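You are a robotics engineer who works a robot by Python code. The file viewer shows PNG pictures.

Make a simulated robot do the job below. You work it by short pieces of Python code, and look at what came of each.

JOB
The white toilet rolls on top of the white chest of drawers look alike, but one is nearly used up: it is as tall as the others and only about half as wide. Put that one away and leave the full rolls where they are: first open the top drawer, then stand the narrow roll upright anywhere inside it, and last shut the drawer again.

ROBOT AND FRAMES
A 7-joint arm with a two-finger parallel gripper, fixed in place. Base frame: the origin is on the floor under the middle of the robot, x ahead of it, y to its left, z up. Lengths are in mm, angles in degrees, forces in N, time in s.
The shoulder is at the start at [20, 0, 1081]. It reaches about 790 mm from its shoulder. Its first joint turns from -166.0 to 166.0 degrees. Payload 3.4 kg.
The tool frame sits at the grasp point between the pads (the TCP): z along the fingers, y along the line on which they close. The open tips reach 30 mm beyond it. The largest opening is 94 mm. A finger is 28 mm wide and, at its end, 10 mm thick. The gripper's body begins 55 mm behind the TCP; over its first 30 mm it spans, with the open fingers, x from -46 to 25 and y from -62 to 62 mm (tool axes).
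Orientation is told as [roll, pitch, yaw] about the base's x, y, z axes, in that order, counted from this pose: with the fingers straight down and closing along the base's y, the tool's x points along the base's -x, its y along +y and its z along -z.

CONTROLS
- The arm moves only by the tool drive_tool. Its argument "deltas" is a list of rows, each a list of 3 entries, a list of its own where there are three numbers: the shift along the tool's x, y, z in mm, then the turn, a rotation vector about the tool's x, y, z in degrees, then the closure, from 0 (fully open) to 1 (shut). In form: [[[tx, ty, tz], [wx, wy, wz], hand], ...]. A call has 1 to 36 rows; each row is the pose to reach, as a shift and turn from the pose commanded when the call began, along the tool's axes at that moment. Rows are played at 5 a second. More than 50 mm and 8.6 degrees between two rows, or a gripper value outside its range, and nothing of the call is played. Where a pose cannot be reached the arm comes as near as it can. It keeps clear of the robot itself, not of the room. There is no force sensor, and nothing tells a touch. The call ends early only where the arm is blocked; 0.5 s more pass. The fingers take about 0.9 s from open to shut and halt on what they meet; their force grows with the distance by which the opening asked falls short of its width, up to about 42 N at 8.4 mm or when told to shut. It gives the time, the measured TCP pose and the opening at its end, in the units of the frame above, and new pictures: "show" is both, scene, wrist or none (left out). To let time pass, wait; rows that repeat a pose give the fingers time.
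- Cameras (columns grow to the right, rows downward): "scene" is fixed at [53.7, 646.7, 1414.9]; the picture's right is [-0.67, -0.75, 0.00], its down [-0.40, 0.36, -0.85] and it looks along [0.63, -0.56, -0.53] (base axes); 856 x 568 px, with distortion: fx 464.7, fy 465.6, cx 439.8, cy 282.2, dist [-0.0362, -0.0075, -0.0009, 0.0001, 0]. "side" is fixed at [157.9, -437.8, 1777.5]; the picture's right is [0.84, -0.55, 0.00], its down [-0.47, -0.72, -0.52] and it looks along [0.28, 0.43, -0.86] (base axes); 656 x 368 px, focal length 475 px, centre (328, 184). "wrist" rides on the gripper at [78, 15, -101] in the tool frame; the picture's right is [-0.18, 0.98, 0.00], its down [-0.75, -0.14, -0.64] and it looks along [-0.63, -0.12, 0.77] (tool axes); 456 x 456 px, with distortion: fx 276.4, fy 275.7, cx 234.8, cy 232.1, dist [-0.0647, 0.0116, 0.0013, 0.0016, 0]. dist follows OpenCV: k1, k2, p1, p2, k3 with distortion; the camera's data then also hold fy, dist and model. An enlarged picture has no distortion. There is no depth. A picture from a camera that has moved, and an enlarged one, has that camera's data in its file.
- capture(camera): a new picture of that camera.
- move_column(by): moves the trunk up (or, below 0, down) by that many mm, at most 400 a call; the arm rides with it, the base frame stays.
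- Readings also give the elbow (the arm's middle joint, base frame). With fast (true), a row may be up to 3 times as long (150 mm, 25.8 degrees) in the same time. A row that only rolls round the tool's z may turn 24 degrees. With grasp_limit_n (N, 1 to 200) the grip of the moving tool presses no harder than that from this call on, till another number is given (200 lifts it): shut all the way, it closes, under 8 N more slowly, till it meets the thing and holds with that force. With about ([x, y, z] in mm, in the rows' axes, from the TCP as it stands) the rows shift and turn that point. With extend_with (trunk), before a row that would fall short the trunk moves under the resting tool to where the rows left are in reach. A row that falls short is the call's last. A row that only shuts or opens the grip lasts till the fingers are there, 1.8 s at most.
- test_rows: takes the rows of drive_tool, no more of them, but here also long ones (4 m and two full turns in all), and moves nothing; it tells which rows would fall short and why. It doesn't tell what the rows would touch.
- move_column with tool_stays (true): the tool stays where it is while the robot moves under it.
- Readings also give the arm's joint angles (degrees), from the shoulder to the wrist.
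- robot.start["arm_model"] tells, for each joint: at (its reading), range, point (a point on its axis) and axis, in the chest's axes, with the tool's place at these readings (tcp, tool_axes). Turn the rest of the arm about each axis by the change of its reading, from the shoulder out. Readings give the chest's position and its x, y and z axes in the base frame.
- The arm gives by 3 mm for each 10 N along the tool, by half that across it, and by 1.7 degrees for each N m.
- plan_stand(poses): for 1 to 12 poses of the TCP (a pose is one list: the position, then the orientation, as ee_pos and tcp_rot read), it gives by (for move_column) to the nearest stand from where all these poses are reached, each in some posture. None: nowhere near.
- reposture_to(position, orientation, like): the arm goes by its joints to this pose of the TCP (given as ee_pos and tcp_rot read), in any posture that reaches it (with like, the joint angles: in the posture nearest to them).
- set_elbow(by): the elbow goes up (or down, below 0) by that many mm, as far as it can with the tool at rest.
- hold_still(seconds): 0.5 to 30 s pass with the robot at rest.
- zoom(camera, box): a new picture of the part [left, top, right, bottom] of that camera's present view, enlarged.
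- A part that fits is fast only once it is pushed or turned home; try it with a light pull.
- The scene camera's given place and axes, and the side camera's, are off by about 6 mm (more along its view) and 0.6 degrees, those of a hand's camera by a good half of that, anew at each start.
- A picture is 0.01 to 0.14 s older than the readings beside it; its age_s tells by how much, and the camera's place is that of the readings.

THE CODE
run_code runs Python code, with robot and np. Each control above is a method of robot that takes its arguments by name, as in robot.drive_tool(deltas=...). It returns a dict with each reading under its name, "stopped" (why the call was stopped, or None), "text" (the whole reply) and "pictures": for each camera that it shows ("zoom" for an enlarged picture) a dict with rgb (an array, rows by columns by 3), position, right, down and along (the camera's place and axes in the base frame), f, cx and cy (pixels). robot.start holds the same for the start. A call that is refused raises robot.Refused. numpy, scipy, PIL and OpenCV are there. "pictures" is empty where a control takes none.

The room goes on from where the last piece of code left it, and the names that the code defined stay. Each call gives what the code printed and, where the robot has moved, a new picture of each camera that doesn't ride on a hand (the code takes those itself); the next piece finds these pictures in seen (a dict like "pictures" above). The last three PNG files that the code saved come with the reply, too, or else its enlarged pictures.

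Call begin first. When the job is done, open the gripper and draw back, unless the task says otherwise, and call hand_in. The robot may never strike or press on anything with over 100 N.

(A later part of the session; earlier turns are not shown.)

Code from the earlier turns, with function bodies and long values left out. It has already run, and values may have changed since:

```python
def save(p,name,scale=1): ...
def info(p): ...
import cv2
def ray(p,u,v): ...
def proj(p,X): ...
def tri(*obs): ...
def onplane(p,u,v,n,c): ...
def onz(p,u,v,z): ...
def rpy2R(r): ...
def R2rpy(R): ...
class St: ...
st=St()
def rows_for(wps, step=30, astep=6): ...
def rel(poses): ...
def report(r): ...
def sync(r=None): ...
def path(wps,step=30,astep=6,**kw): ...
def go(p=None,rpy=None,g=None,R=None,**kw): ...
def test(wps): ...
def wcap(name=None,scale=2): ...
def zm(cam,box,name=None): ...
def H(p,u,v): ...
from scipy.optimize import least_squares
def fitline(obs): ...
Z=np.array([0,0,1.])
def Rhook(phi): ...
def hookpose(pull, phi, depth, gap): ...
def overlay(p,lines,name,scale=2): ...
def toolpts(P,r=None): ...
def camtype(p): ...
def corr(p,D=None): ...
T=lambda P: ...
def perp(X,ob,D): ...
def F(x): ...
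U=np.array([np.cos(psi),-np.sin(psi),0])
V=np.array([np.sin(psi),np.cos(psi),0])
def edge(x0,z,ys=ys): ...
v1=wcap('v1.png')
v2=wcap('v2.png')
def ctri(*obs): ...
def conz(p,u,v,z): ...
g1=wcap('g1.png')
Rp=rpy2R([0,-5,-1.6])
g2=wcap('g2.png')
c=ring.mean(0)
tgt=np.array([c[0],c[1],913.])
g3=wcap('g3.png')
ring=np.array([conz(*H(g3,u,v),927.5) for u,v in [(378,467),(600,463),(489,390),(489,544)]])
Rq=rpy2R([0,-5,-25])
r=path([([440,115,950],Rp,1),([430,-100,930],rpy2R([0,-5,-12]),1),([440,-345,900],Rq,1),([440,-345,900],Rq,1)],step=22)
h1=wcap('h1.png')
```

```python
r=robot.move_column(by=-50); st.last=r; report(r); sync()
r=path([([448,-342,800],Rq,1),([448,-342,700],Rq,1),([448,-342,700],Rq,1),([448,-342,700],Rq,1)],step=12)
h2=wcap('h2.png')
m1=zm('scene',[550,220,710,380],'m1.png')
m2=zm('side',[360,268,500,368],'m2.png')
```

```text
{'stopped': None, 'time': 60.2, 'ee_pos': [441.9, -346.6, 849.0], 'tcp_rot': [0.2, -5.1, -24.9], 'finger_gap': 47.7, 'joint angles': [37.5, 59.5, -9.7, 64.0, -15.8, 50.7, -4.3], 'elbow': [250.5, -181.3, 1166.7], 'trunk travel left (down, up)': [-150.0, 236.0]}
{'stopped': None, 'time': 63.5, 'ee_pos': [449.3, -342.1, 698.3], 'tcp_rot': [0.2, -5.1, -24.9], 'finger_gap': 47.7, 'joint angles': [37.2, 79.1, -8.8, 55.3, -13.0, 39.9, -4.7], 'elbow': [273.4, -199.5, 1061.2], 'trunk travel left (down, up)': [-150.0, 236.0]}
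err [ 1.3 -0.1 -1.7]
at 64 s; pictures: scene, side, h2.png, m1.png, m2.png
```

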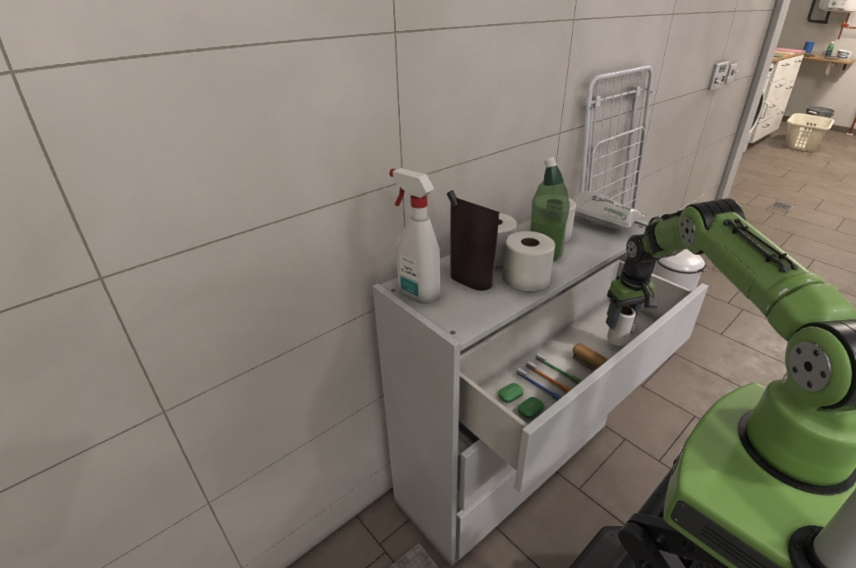

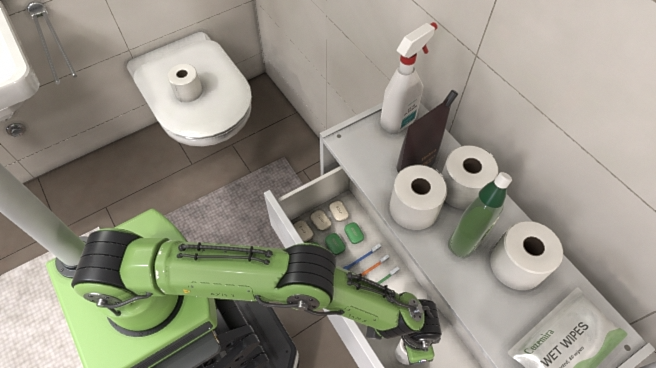

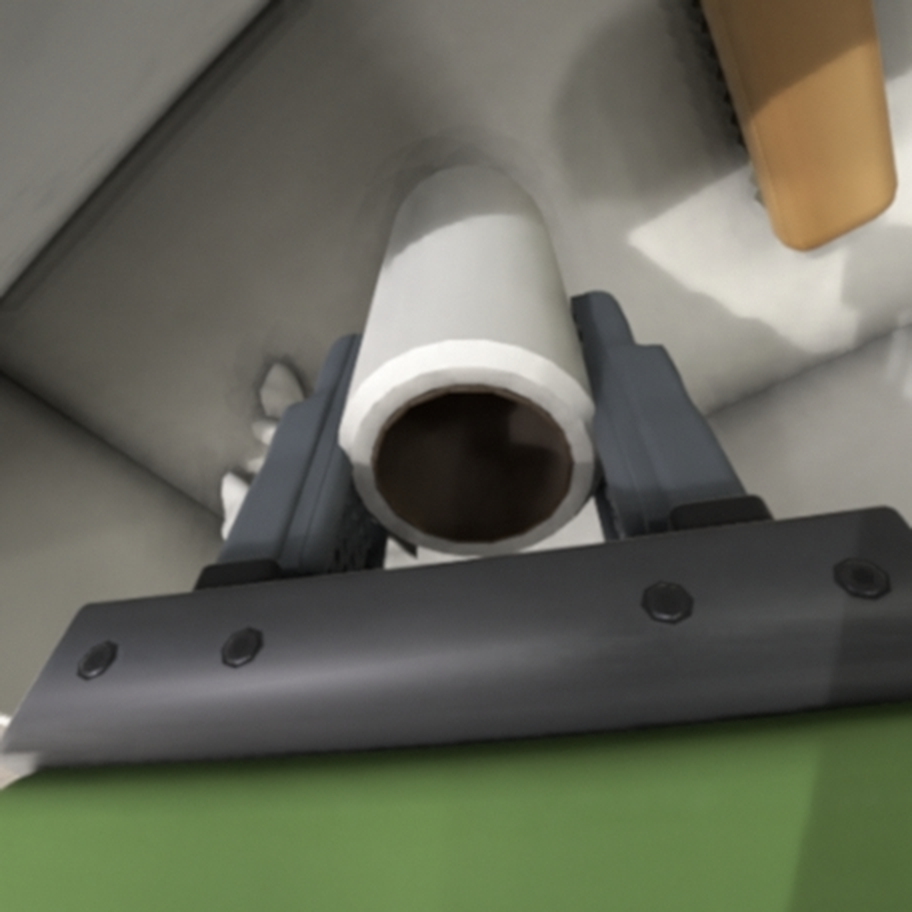

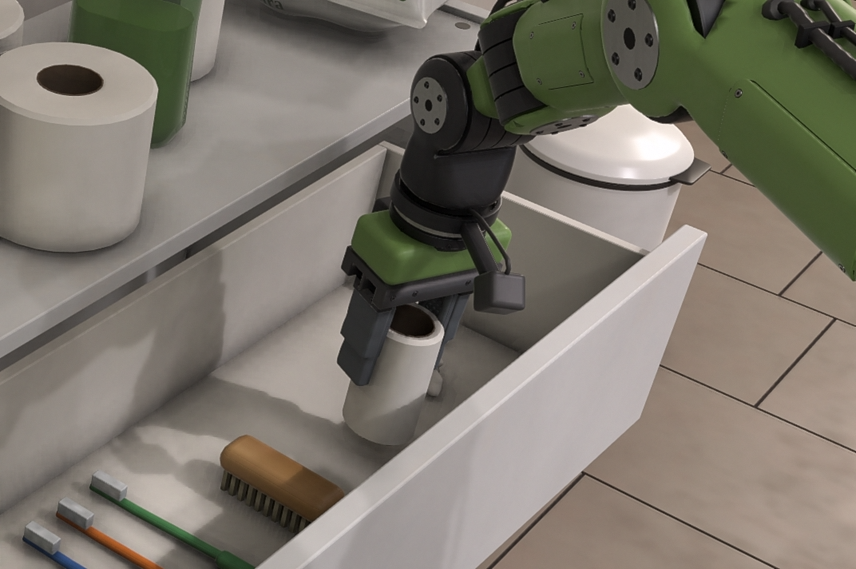

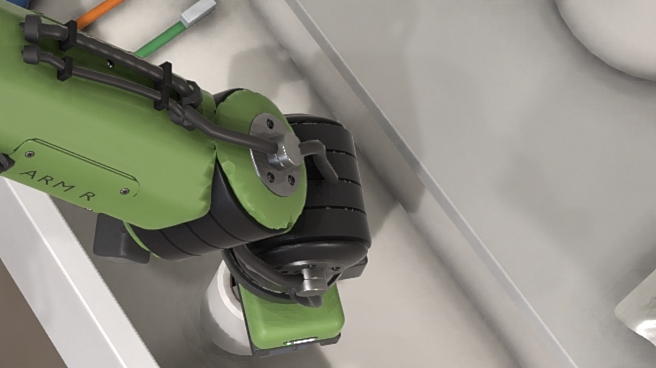

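```python
def fitl(obs,D,P0,free):
    def f(q):
        P=np.array(P0,float)+q[0]*free+q[1]*Z;out=[]
        for p,u,v in obs:
            o,d=ray(corr(p),u,v);n=np.cross(d,D);n/=np.linalg.norm(n);out.append((P-o)@n)
        return out
    s=least_squares(f,[0,0]);print(np.array(P0)+s.x[0]*free+s.x[1]*Z,np.round(s.fun,1))
fitl([H(h2,710,413),H(h2,905,326),H(h1,575,277),H(h1,905,88),H(v1,310,402),H(v1,660,346),H(v2,320,410),H(v2,660,355),(m1,215,372),(m1,345,287)],V,[580,-345,587],U)
fitl([H(h2,1,372),H(h2,220,518),H(h1,160,192),H(h1,305,330),H(v1,133,145),H(v1,235,340),H(v2,1,205),H(v2,137,436),(m1,466,324),(m1,520,353)],U,[450,-550,587],V)
print('bristle foot',ctri((m1,224,491),H(h2,760,200)))
```

```text
[ 590.5666339  -345.29586575  580.73306414] [ 0.  -0.2  0.3  0.   1.5  0.6 -2.4 -1.7  0.2  1.7]
[ 450.13254552 -545.26623157  591.57258861] [ 0.6 -0.4 -0.6  1.1 -3.9  1.1  7.1 -3.4 -1.9  0.3]
bristle foot (array([ 510.5, -249. ,  566.1]), [0.5, 0.5])
at 64 s; pictures: none, as the robot has not moved
```

```python
box=[585,285,665,365]
def gray(p): return cv2.cvtColor(np.asarray(p['rgb']).astype(np.uint8),cv2.COLOR_RGB2GRAY).astype(np.float32)
def track(A,B,c,h=25):
    u,v=int(c[0]),int(c[1]); Tm=A[v-h:v+h,u-h:u+h]; Sr=B[v-h-40:v+h+40,u-h-40:u+h+40]
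    m=cv2.matchTemplate(Sr,Tm,cv2.TM_CCOEFF_NORMED); j,i=np.unravel_index(m.argmax(),m.shape)
    def sub(a,b,c_): return 0.5*(a-c_)/(a-2*b+c_)
    return np.array([i-40+sub(*m[j,i-1:i+2]),j-40+sub(*m[j-1:j+2,i])])
r=path([([448,-342,680],Rq,1)]*3,step=6)
k0=zm('scene',box,'k0.png'); hw0=wcap('hw0.png')
```

```text
{'stopped': None, 'time': 64.8, 'ee_pos': [447.8, -341.4, 678.6], 'tcp_rot': [0.2, -5.1, -24.9], 'finger_gap': 47.9, 'joint angles': [37.3, 82.2, -8.5, 52.9, -12.6, 39.1, -4.7], 'elbow': [272.9, -200.4, 1040.6], 'trunk travel left (down, up)': [-150.0, 236.0]}
err [-0.2  0.6 -1.4]
at 65 s; pictures: scene, side, k0.png, hw0.png
```

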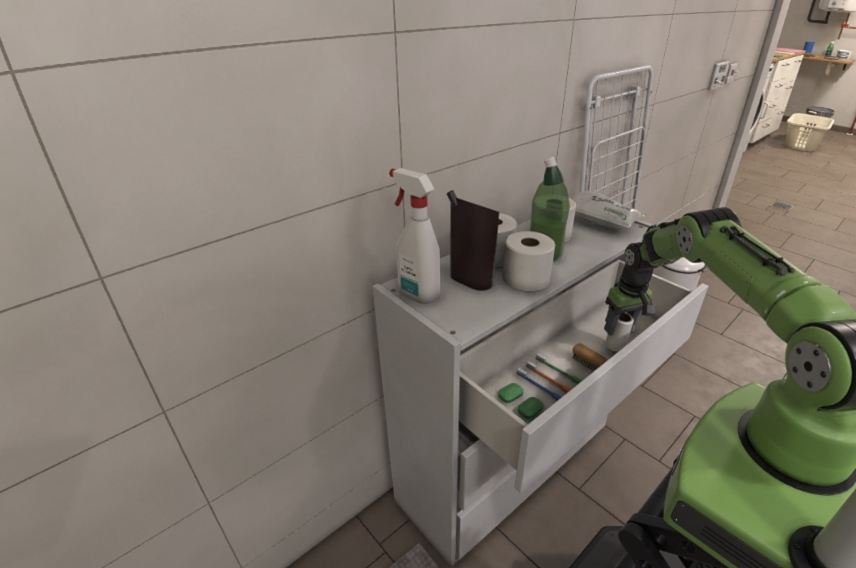

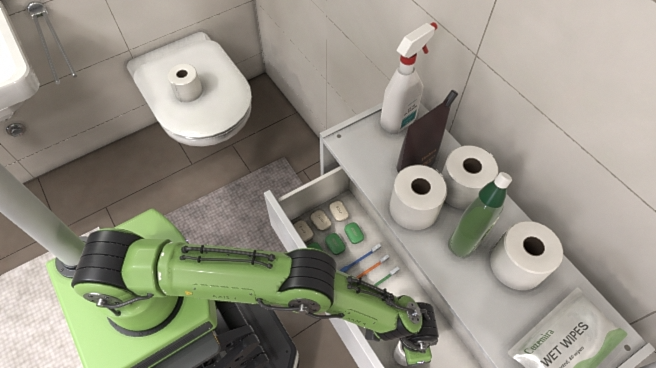

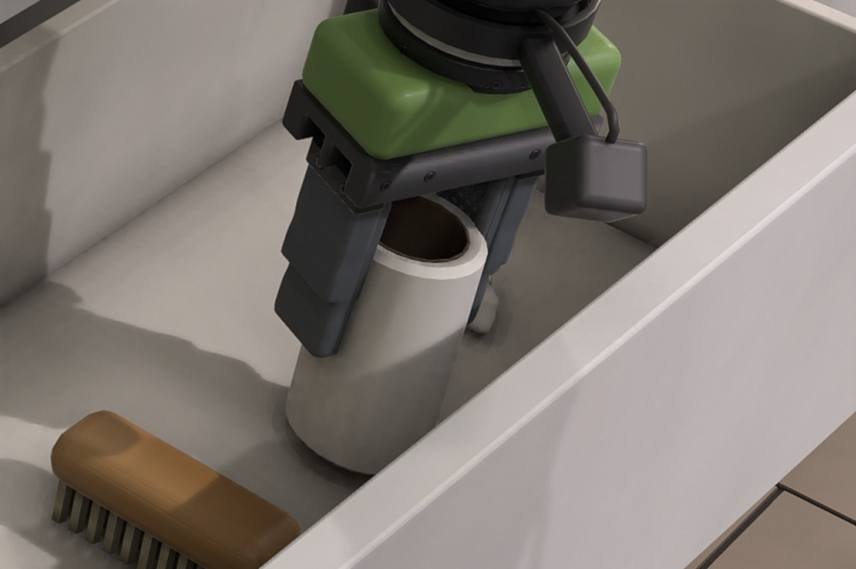

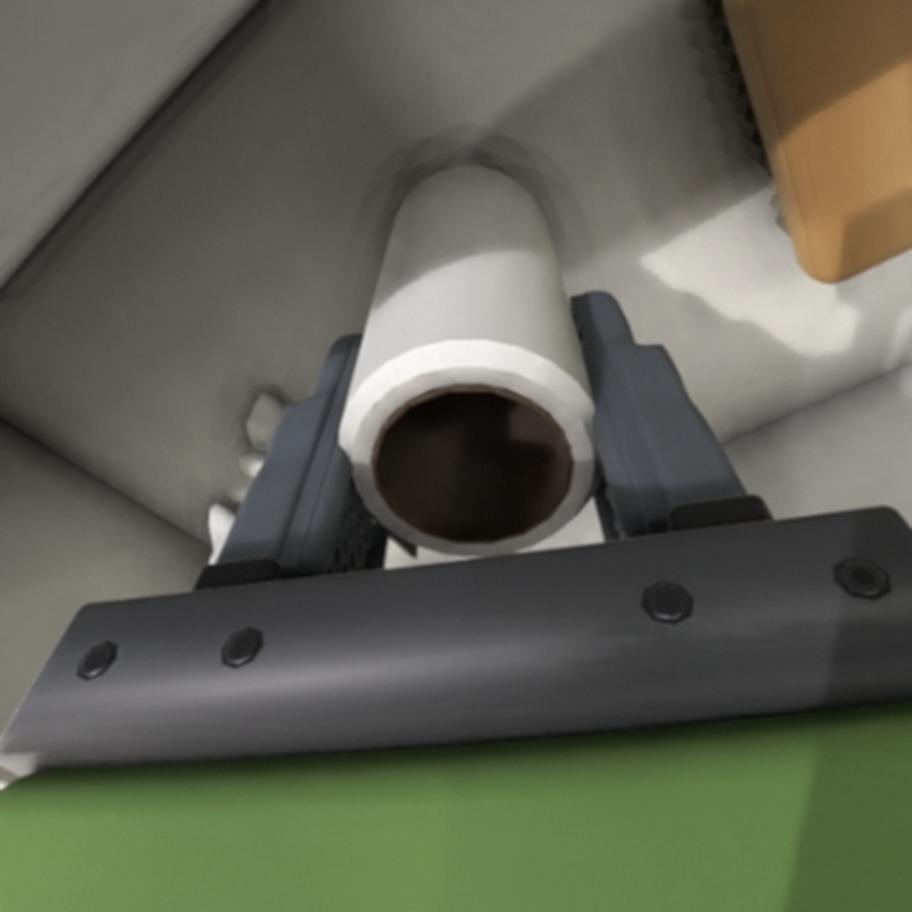

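```python
A0=gray(k0); prev=np.zeros(2)
for z in (677,674,671,668,665,662,659):
    r=path([([448,-342,z],Rq,1)]*3,step=3)
    k=zm('scene',box); B=gray(k)
    d=track(A0,B,(450,255)); dg=track(A0,B,(330,165))
    print(z,'roll',d.round(1),'hand',dg.round(1),'step',(d-prev).round(1))
    stop=(d-prev)[1]<3.0; prev=d
    if stop: break
save(k,'k1.png'); hw1=wcap('hw1.png')
```

```text
{'stopped': None, 'time': 65.5, 'ee_pos': [448.0, -341.8, 675.8], 'tcp_rot': [0.2, -5.1, -24.9], 'finger_gap': 47.4, 'joint angles': [37.4, 82.6, -8.5, 52.6, -12.6, 39.0, -4.7], 'elbow': [272.7, -200.7, 1041.3], 'trunk travel left (down, up)': [-150.0, 236.0]}
err [ 0.   0.2 -1.2]
677 roll [1.1 6.2] hand [1.2 6.5] step [1.1 6.2]
{'stopped': None, 'time': 66.2, 'ee_pos': [448.8, -342.5, 673.2], 'tcp_rot': [0.2, -5.1, -24.9], 'finger_gap': 47.5, 'joint angles': [37.5, 83.4, -8.4, 51.5, -12.5, 39.3, -4.7], 'elbow': [275.2, -200.7, 1039.6], 'trunk travel left (down, up)': [-150.0, 236.0]}
err [ 0.8 -0.5 -0.8]
674 roll [-2.4 12.2] hand [-2.1 12.7] step [-3.5  6. ]
{'stopped': None, 'time': 66.9, 'ee_pos': [448.5, -342.5, 670.3], 'tcp_rot': [0.2, -5.1, -24.9], 'finger_gap': 47.5, 'joint angles': [37.5, 83.8, -8.4, 51.1, -12.4, 39.3, -4.7], 'elbow': [275.3, -200.8, 1034.1], 'trunk travel left (down, up)': [-150.0, 236.0]}
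err [ 0.5 -0.5 -0.7]
671 roll [-4.6 18. ] hand [-4.  18.5] step [-2.3  5.8]
{'stopped': None, 'time': 67.6, 'ee_pos': [448.4, -340.3, 666.1], 'tcp_rot': [0.2, -5.1, -24.9], 'finger_gap': 47.5, 'joint angles': [37.4, 84.2, -8.3, 51.2, -12.3, 38.9, -4.7], 'elbow': [275.3, -200.4, 1029.6], 'trunk travel left (down, up)': [-150.0, 236.0]}
err [ 0.4  1.7 -1.9]
668 roll [-9.1 28.8] hand [-8.2 29.3] step [-4.4 10.9]
{'stopped': None, 'time': 68.3, 'ee_pos': [448.4, -341.4, 666.8], 'tcp_rot': [0.2, -5.1, -24.9], 'finger_gap': 47.5, 'joint angles': [37.5, 84.7, -8.2, 50.2, -12.3, 39.4, -4.7], 'elbow': [272.3, -200.3, 1027.5], 'trunk travel left (down, up)': [-150.0, 236.0]}
err [0.4 0.6 1.8]
665 roll [-9.1 27.3] hand [-8.4 28. ] step [-0.1 -1.6]
at 68 s; pictures: scene, side, k1.png, hw1.png
```

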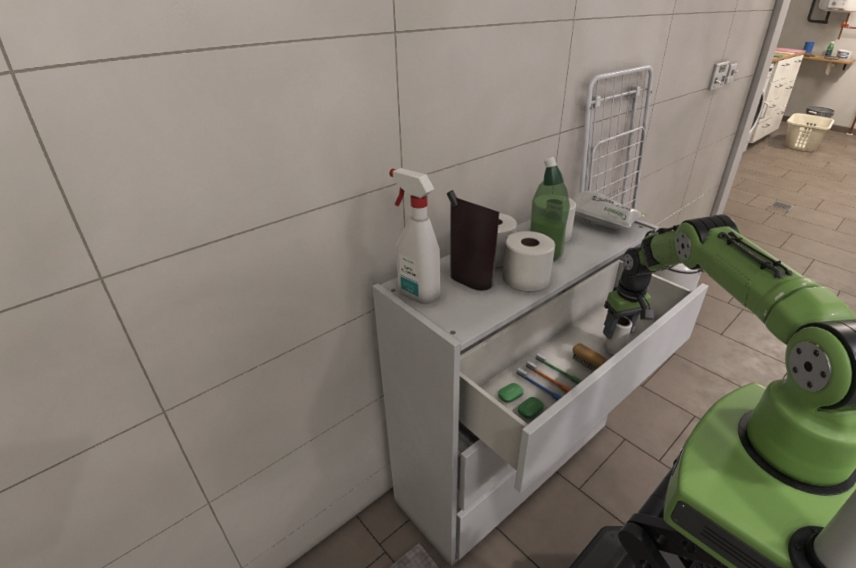

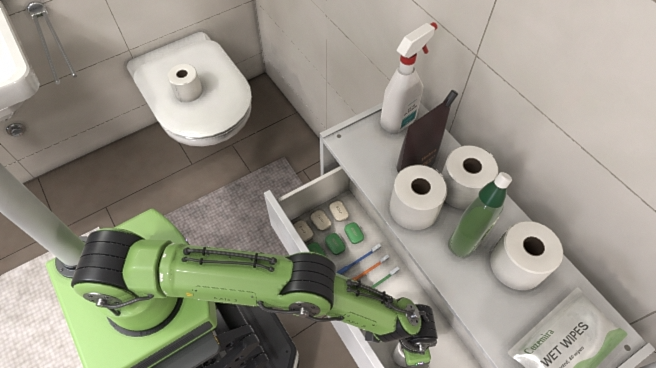

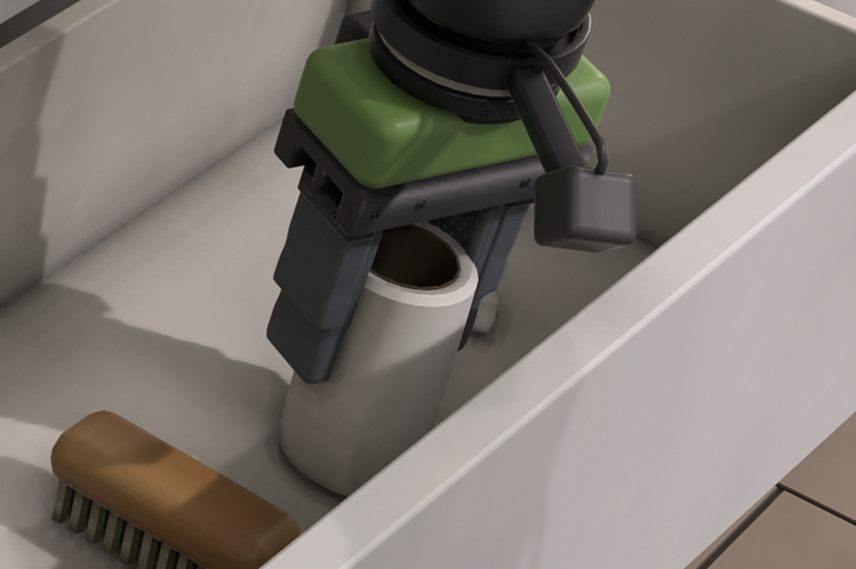

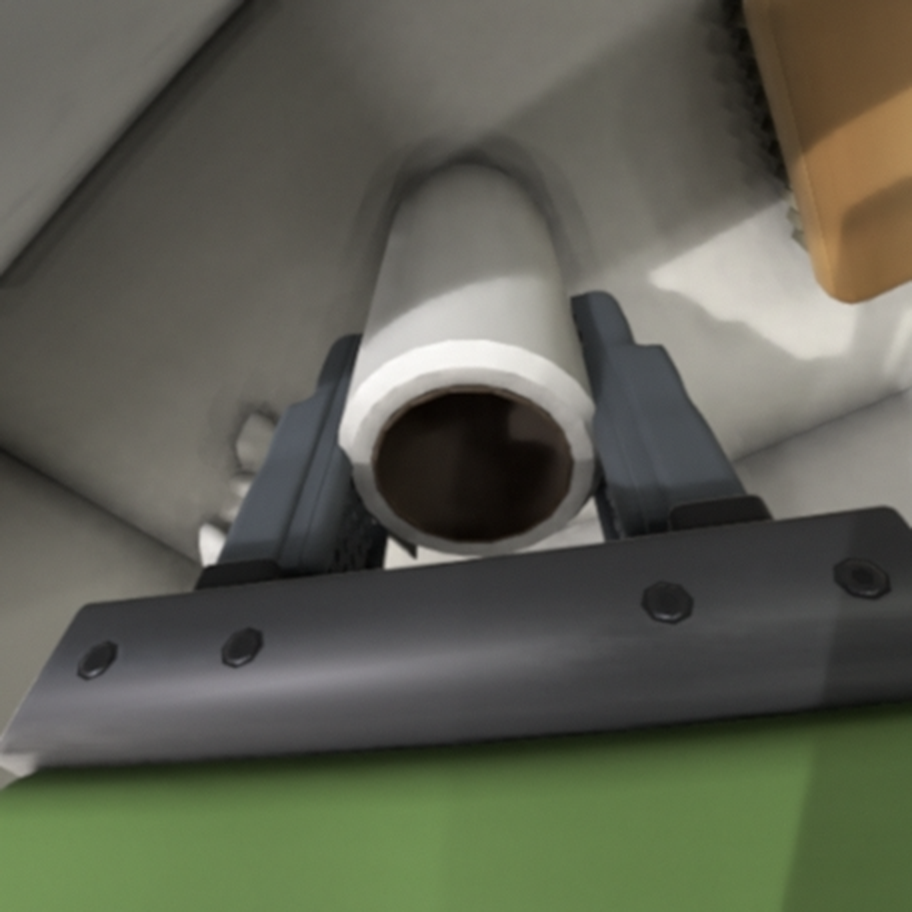

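```python
r=path([([448,-342,662.5],Rq,1)]*3,step=3)
k=zm('scene',box); B=gray(k)
def track2(A,B,c,h=25,s=55):
    u,v=int(c[0]),int(c[1]); Tm=A[v-h:v+h,u-h:u+h]; Sr=B[v-h-s:v+h+s,u-h-s:u+h+s]
    m=cv2.matchTemplate(Sr,Tm,cv2.TM_CCOEFF_NORMED); j,i=np.unravel_index(m.argmax(),m.shape)
    def sub(a,b,c_): return 0.5*(a-c_)/(a-2*b+c_)
    return np.array([i-s+sub(*m[j,i-1:i+2]),j-s+sub(*m[j-1:j+2,i])])
print(track2(A0,B,(450,255)).round(1),track2(A0,B,(330,165)).round(1))
save(k,'k2.png'); hw2=wcap('hw2.png')
```

```text
{'stopped': None, 'time': 69.0, 'ee_pos': [447.4, -340.7, 665.5], 'tcp_rot': [0.1, -5.1, -25.0], 'finger_gap': 47.5, 'joint angles': [37.5, 84.9, -8.2, 49.9, -12.2, 39.4, -4.6], 'elbow': [271.9, -202.7, 1026.9], 'trunk travel left (down, up)': [-150.0, 236.0]}
err [-0.6  1.3  3. ]
[-10.7  27.3] [-10.1  29.3]
at 69 s; pictures: scene, side, k2.png, hw2.png
```

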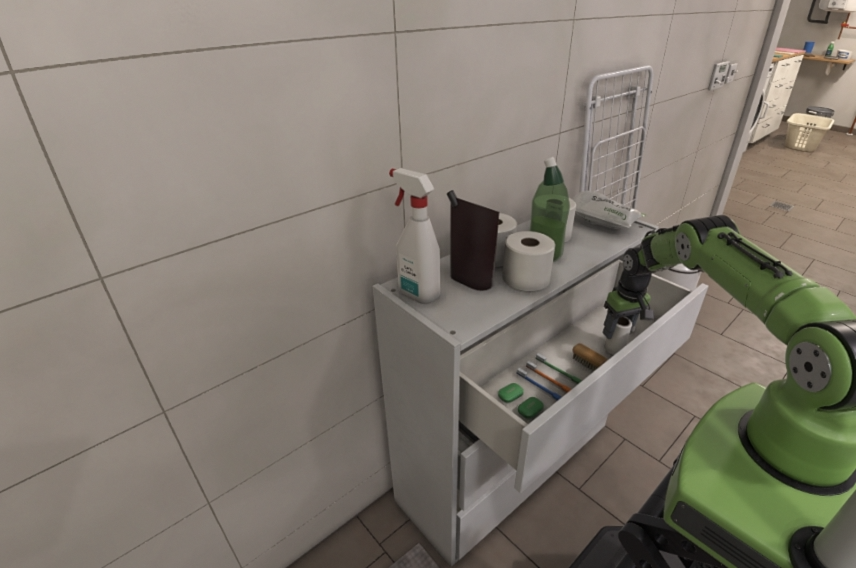

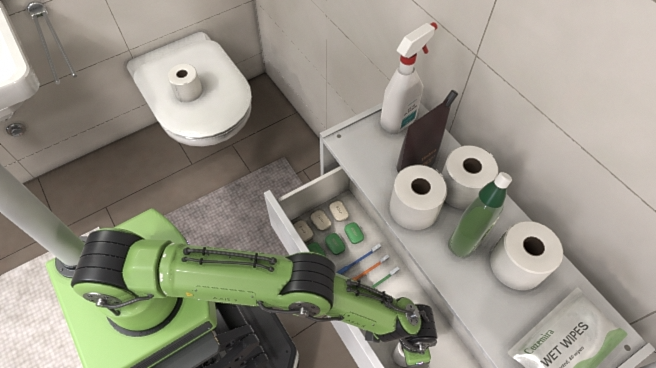

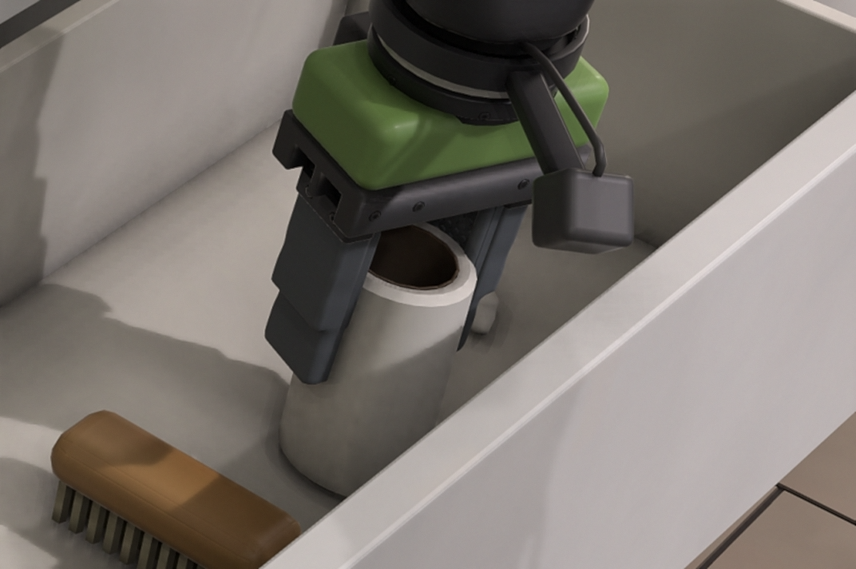

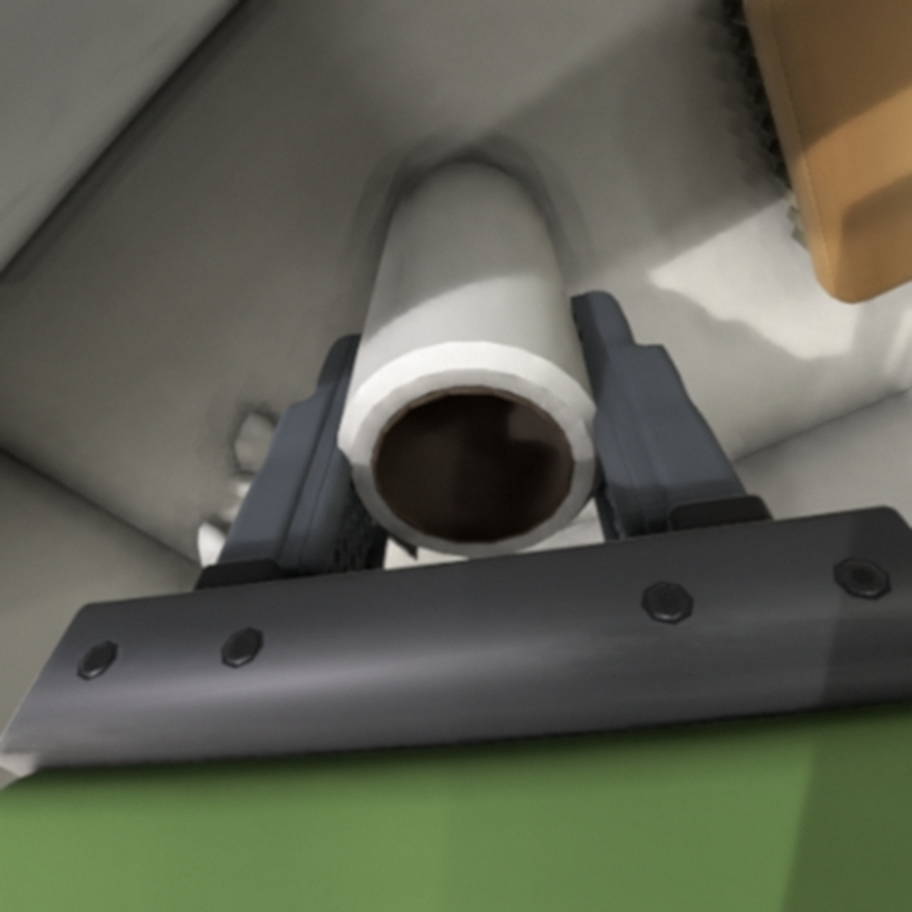

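```python
r=path([([448,-342,665.5],Rq,1)]*2,step=3)
r=path([(st.p,Rq,g) for g in (0.45,0.4,0.3,0.2,0.1,0,0,0)])
hw3=wcap('hw3.png')
r=path([([446,-342,730],Rq,0)],step=10)
r=path([([435,-338,850],Rq,0)]*2,step=20)
hw4=wcap('hw4.png')
k3=zm('scene',box,'k3.png')
```

```text
{'stopped': None, 'time': 69.6, 'ee_pos': [447.4, -340.9, 666.6], 'tcp_rot': [0.1, -5.1, -25.0], 'finger_gap': 47.5, 'joint angles': [37.4, 84.5, -8.3, 50.8, -12.3, 38.9, -4.7], 'elbow': [273.1, -202.1, 1027.0], 'trunk travel left (down, up)': [-150.0, 236.0]}
err [-0.6  1.1  1.1]
{'stopped': None, 'time': 72.6, 'ee_pos': [448.2, -341.0, 664.4], 'tcp_rot': [0.1, -4.7, -25.0], 'finger_gap': 93.5, 'joint angles': [37.5, 84.9, -8.2, 50.0, -12.2, 39.8, -4.7], 'elbow': [273.7, -202.1, 1024.6], 'trunk travel left (down, up)': [-150.0, 236.0]}
err [ 0.2  1.  -1.1]
{'stopped': None, 'time': 74.4, 'ee_pos': [446.4, -342.9, 729.7], 'tcp_rot': [0.1, -4.8, -25.0], 'finger_gap': 93.5, 'joint angles': [37.1, 74.5, -9.0, 58.8, -13.3, 41.4, -4.9], 'elbow': [269.3, -196.5, 1083.5], 'trunk travel left (down, up)': [-150.0, 236.0]}
err [ 0.4 -0.9 -0.3]
{'stopped': None, 'time': 76.1, 'ee_pos': [435.2, -337.7, 849.5], 'tcp_rot': [0.1, -4.8, -25.0], 'finger_gap': 93.5, 'joint angles': [36.8, 57.4, -9.8, 68.3, -14.9, 49.0, -5.1], 'elbow': [245.8, -180.2, 1177.5], 'trunk travel left (down, up)': [-150.0, 236.0]}
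err [ 0.2  0.3 -0.5]
at 76 s; pictures: scene, side, hw3.png, hw4.png, k3.png
```

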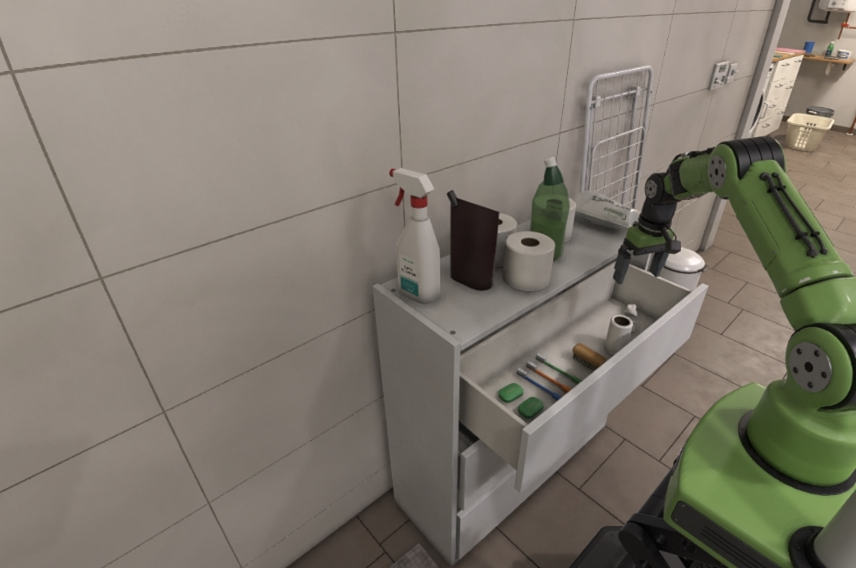

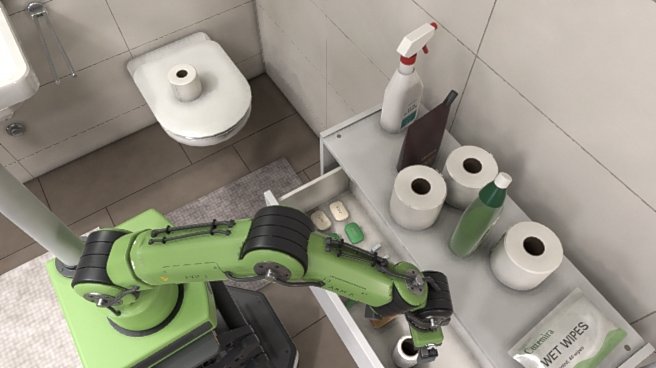

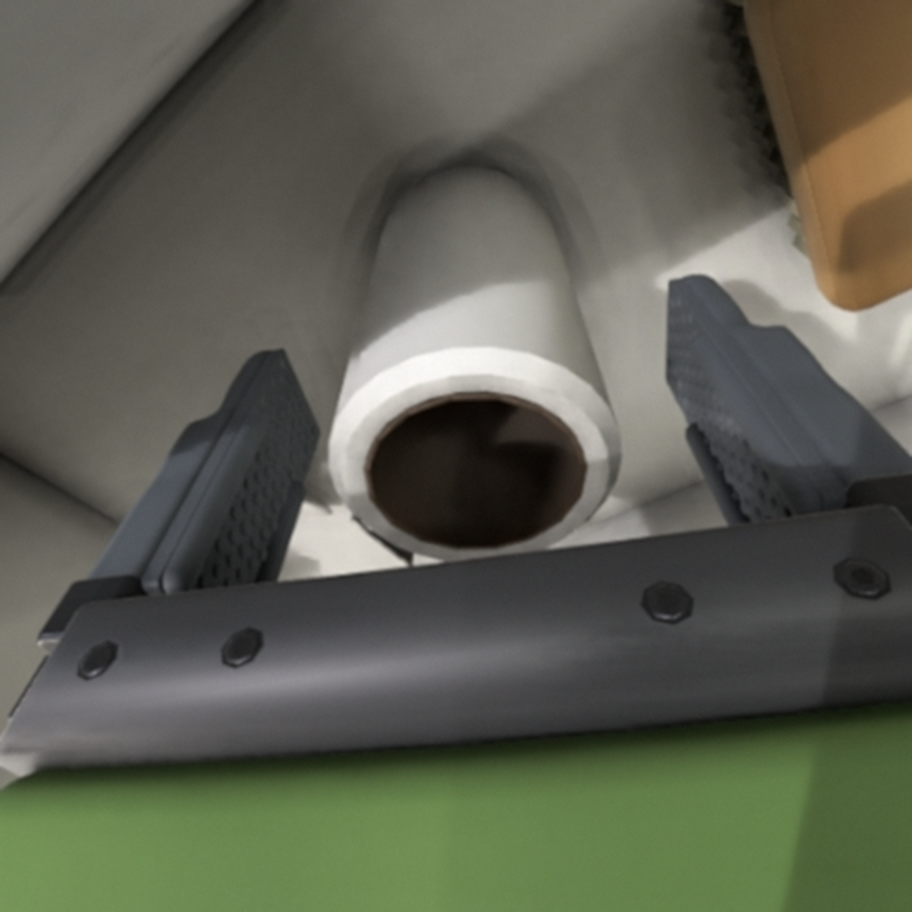

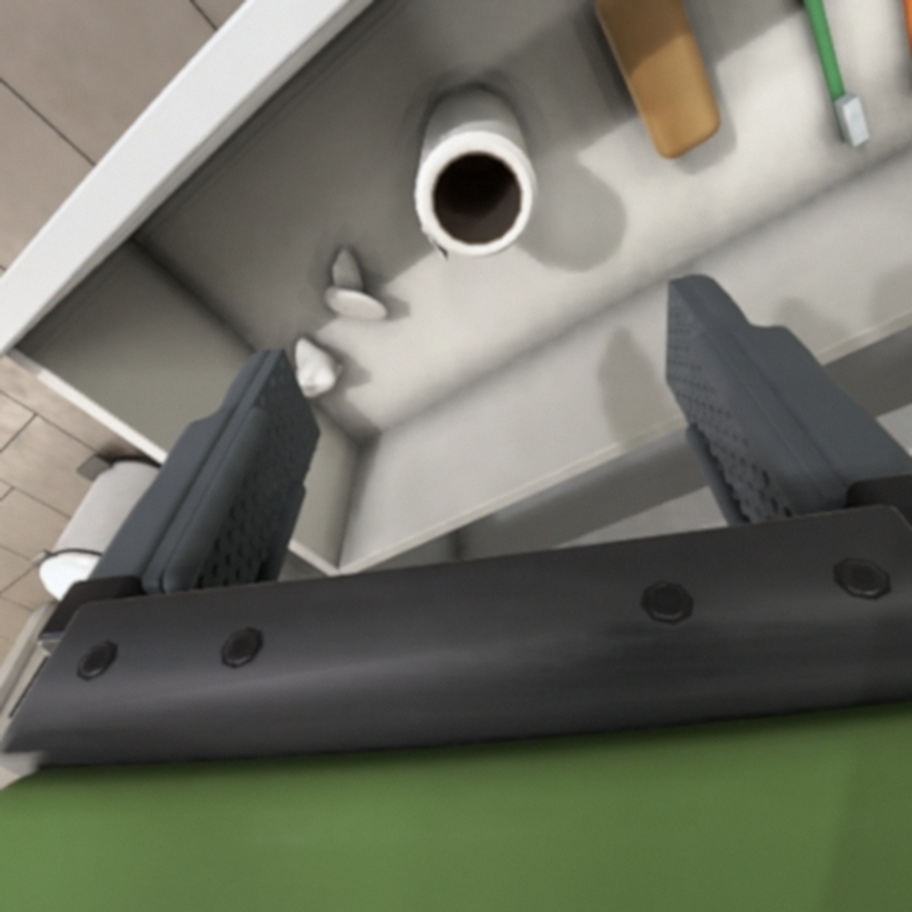

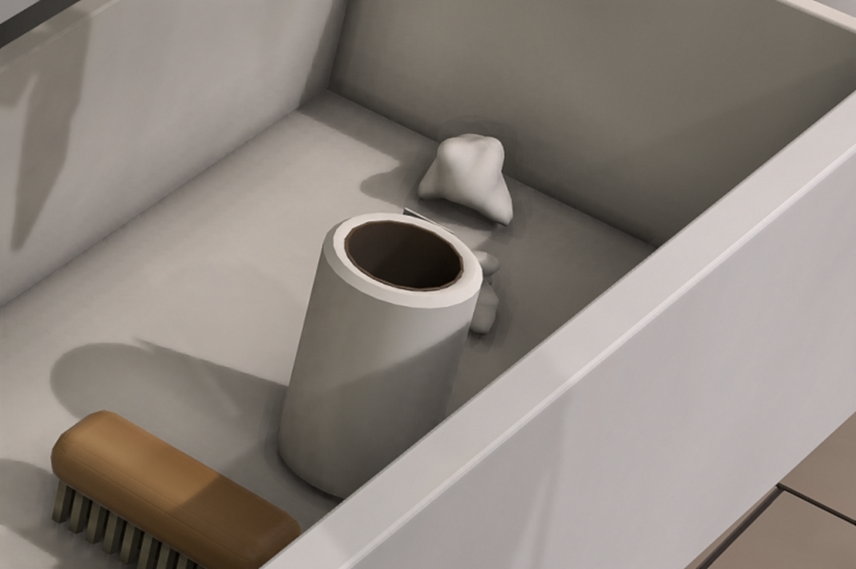

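```python
r=robot.move_column(by=50); st.last=r; report(r); sync()
YP=-245
F0=np.array([533.6+0.028*YP,YP,705.])   # front face when shut
def pushpose(op,phi,dz=0):
    R,a,n=Rhook(phi)
    return F0-op*U+Z*dz-30*a-10*n,R,1.0
wps=[([360,-270,900],rpy2R([-5,0,40]),1),pushpose(200,25,110),pushpose(200,25),pushpose(170,25),pushpose(100,35),pushpose(50,45),pushpose(0,45)]
for q in wps: print(np.round(q[0],1))
test(wps)
```

```text
{'stopped': None, 'time': 77.3, 'ee_pos': [435.9, -336.5, 899.6], 'tcp_rot': [0.1, -4.8, -25.0], 'finger_gap': 93.5, 'joint angles': [36.1, 57.9, -12.0, 67.8, -17.9, 48.7, -3.1], 'elbow': [250.3, -176.9, 1223.3], 'trunk travel left (down, up)': [-200.0, 186.0]}
[ 360 -270  900]
[ 305.1 -238.8  838. ]
[ 305.1 -238.8  728. ]
[ 335.1 -239.6  728. ]
[ 401.4 -241.5  723.8]
[ 448.5 -242.8  719.1]
[ 498.5 -244.2  719.1]
every row is in reach
at 77 s; pictures: scene, side
```

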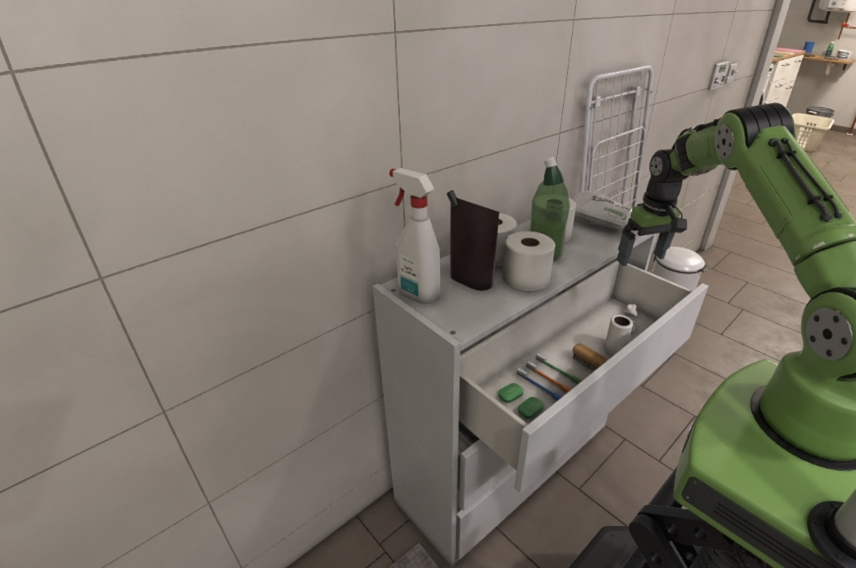

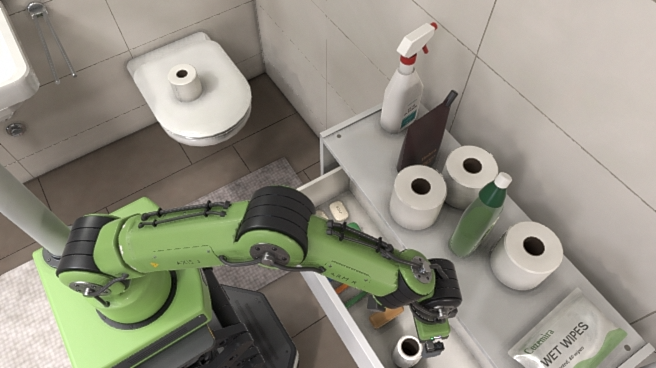

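```python
r=path([([360,-270,900],rpy2R([-5,0,40]),1),pushpose(198,20,110),pushpose(198,20,110)],step=20,astep=6)
r=path([pushpose(198,20),pushpose(198,20)],step=15)
q1=wcap('q1.png')
s1=zm('scene',[560,220,800,460],'s1.png')
```

```text
{'stopped': None, 'time': 82.0, 'ee_pos': [309.4, -239.9, 838.5], 'tcp_rot': [-20.0, 0.2, 88.6], 'finger_gap': 27.6, 'joint angles': [29.7, 50.9, -33.5, 126.5, -40.2, -6.7, -137.6], 'elbow': [243.0, -150.0, 1264.6], 'trunk travel left (down, up)': [-200.0, 186.0]}
err [ 0.2 -1.  -1.3]
{'stopped': None, 'time': 84.5, 'ee_pos': [309.5, -240.6, 730.7], 'tcp_rot': [-19.9, 0.0, 88.2], 'finger_gap': 0.2, 'joint angles': [32.5, 70.6, -28.5, 117.8, -41.4, -19.5, -136.8], 'elbow': [279.0, -183.8, 1158.3], 'trunk travel left (down, up)': [-200.0, 186.0]}
err [ 0.3 -1.7  0.9]
at 85 s; pictures: scene, side, q1.png, s1.png
```

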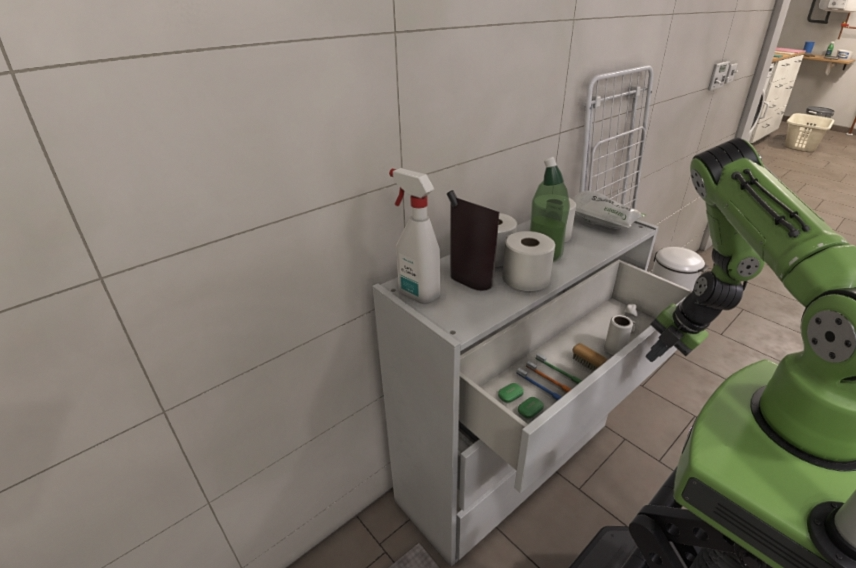

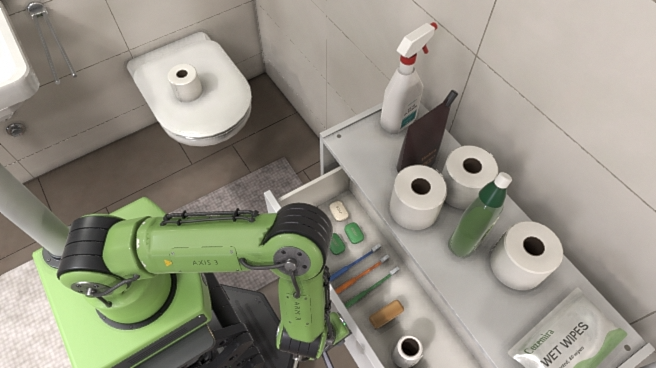

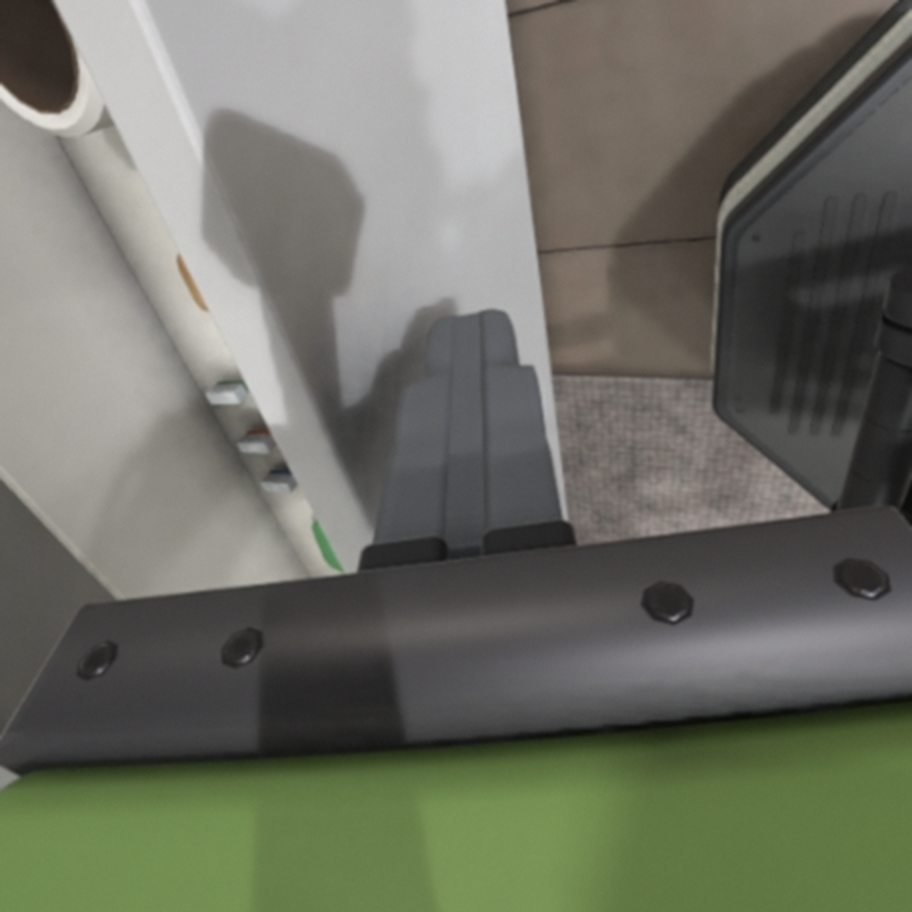

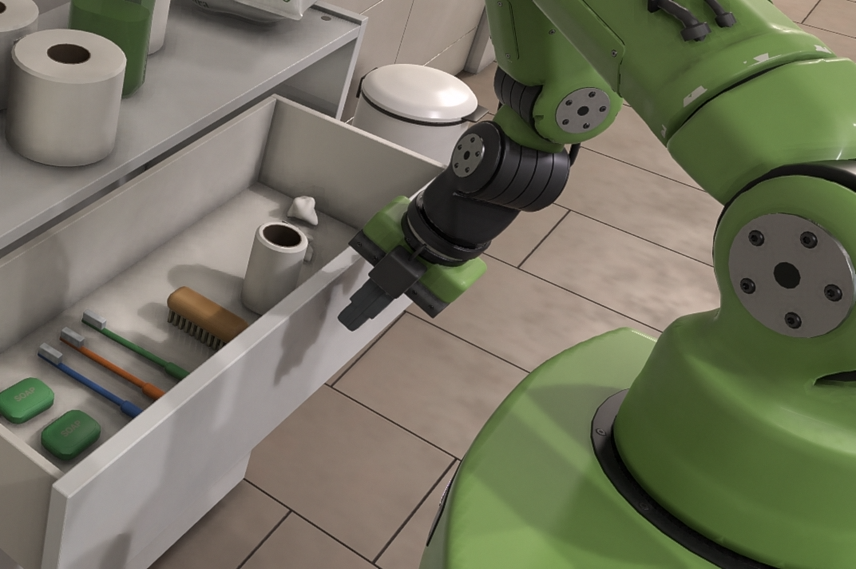

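```python
r=path([pushpose(168,25)],step=3,astep=2)
r=path([pushpose(100,35),pushpose(50,45),pushpose(50,45)],step=5,astep=2)
s0=zm('scene',[440,230,700,490],'s0.png')
r=path([pushpose(15,45),pushpose(15,45)],step=4,astep=2)
q2=wcap('q2.png')
s1=zm('scene',[410,260,550,400],'s1.png')
```

```text
{'stopped': None, 'time': 87.0, 'ee_pos': [335.5, -241.8, 727.2], 'tcp_rot': [-24.9, 0.3, 88.0], 'finger_gap': 0.2, 'joint angles': [33.2, 72.1, -26.3, 114.8, -42.6, -22.8, -136.3], 'elbow': [277.6, -183.3, 1153.4], 'trunk travel left (down, up)': [-200.0, 186.0]}
err [-1.6 -2.1 -0.8]
{'stopped': None, 'time': 92.0, 'ee_pos': [448.3, -243.5, 718.0], 'tcp_rot': [-44.8, 0.2, 88.3], 'finger_gap': 0.2, 'joint angles': [35.0, 80.6, -17.9, 96.8, -46.6, -32.7, -133.4], 'elbow': [280.5, -194.2, 1103.0], 'trunk travel left (down, up)': [-200.0, 186.0]}
err [-0.2 -0.7 -1.1]
{'stopped': None, 'time': 94.1, 'ee_pos': [482.9, -245.0, 719.5], 'tcp_rot': [-44.7, 0.1, 88.4], 'finger_gap': 0.2, 'joint angles': [32.6, 81.0, -16.3, 89.5, -40.5, -28.8, -125.2], 'elbow': [285.9, -185.1, 1096.3], 'trunk travel left (down, up)': [-200.0, 186.0]}
err [-0.6 -1.2  0.4]
at 94 s; pictures: scene, side, s0.png, q2.png, s1.png
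```

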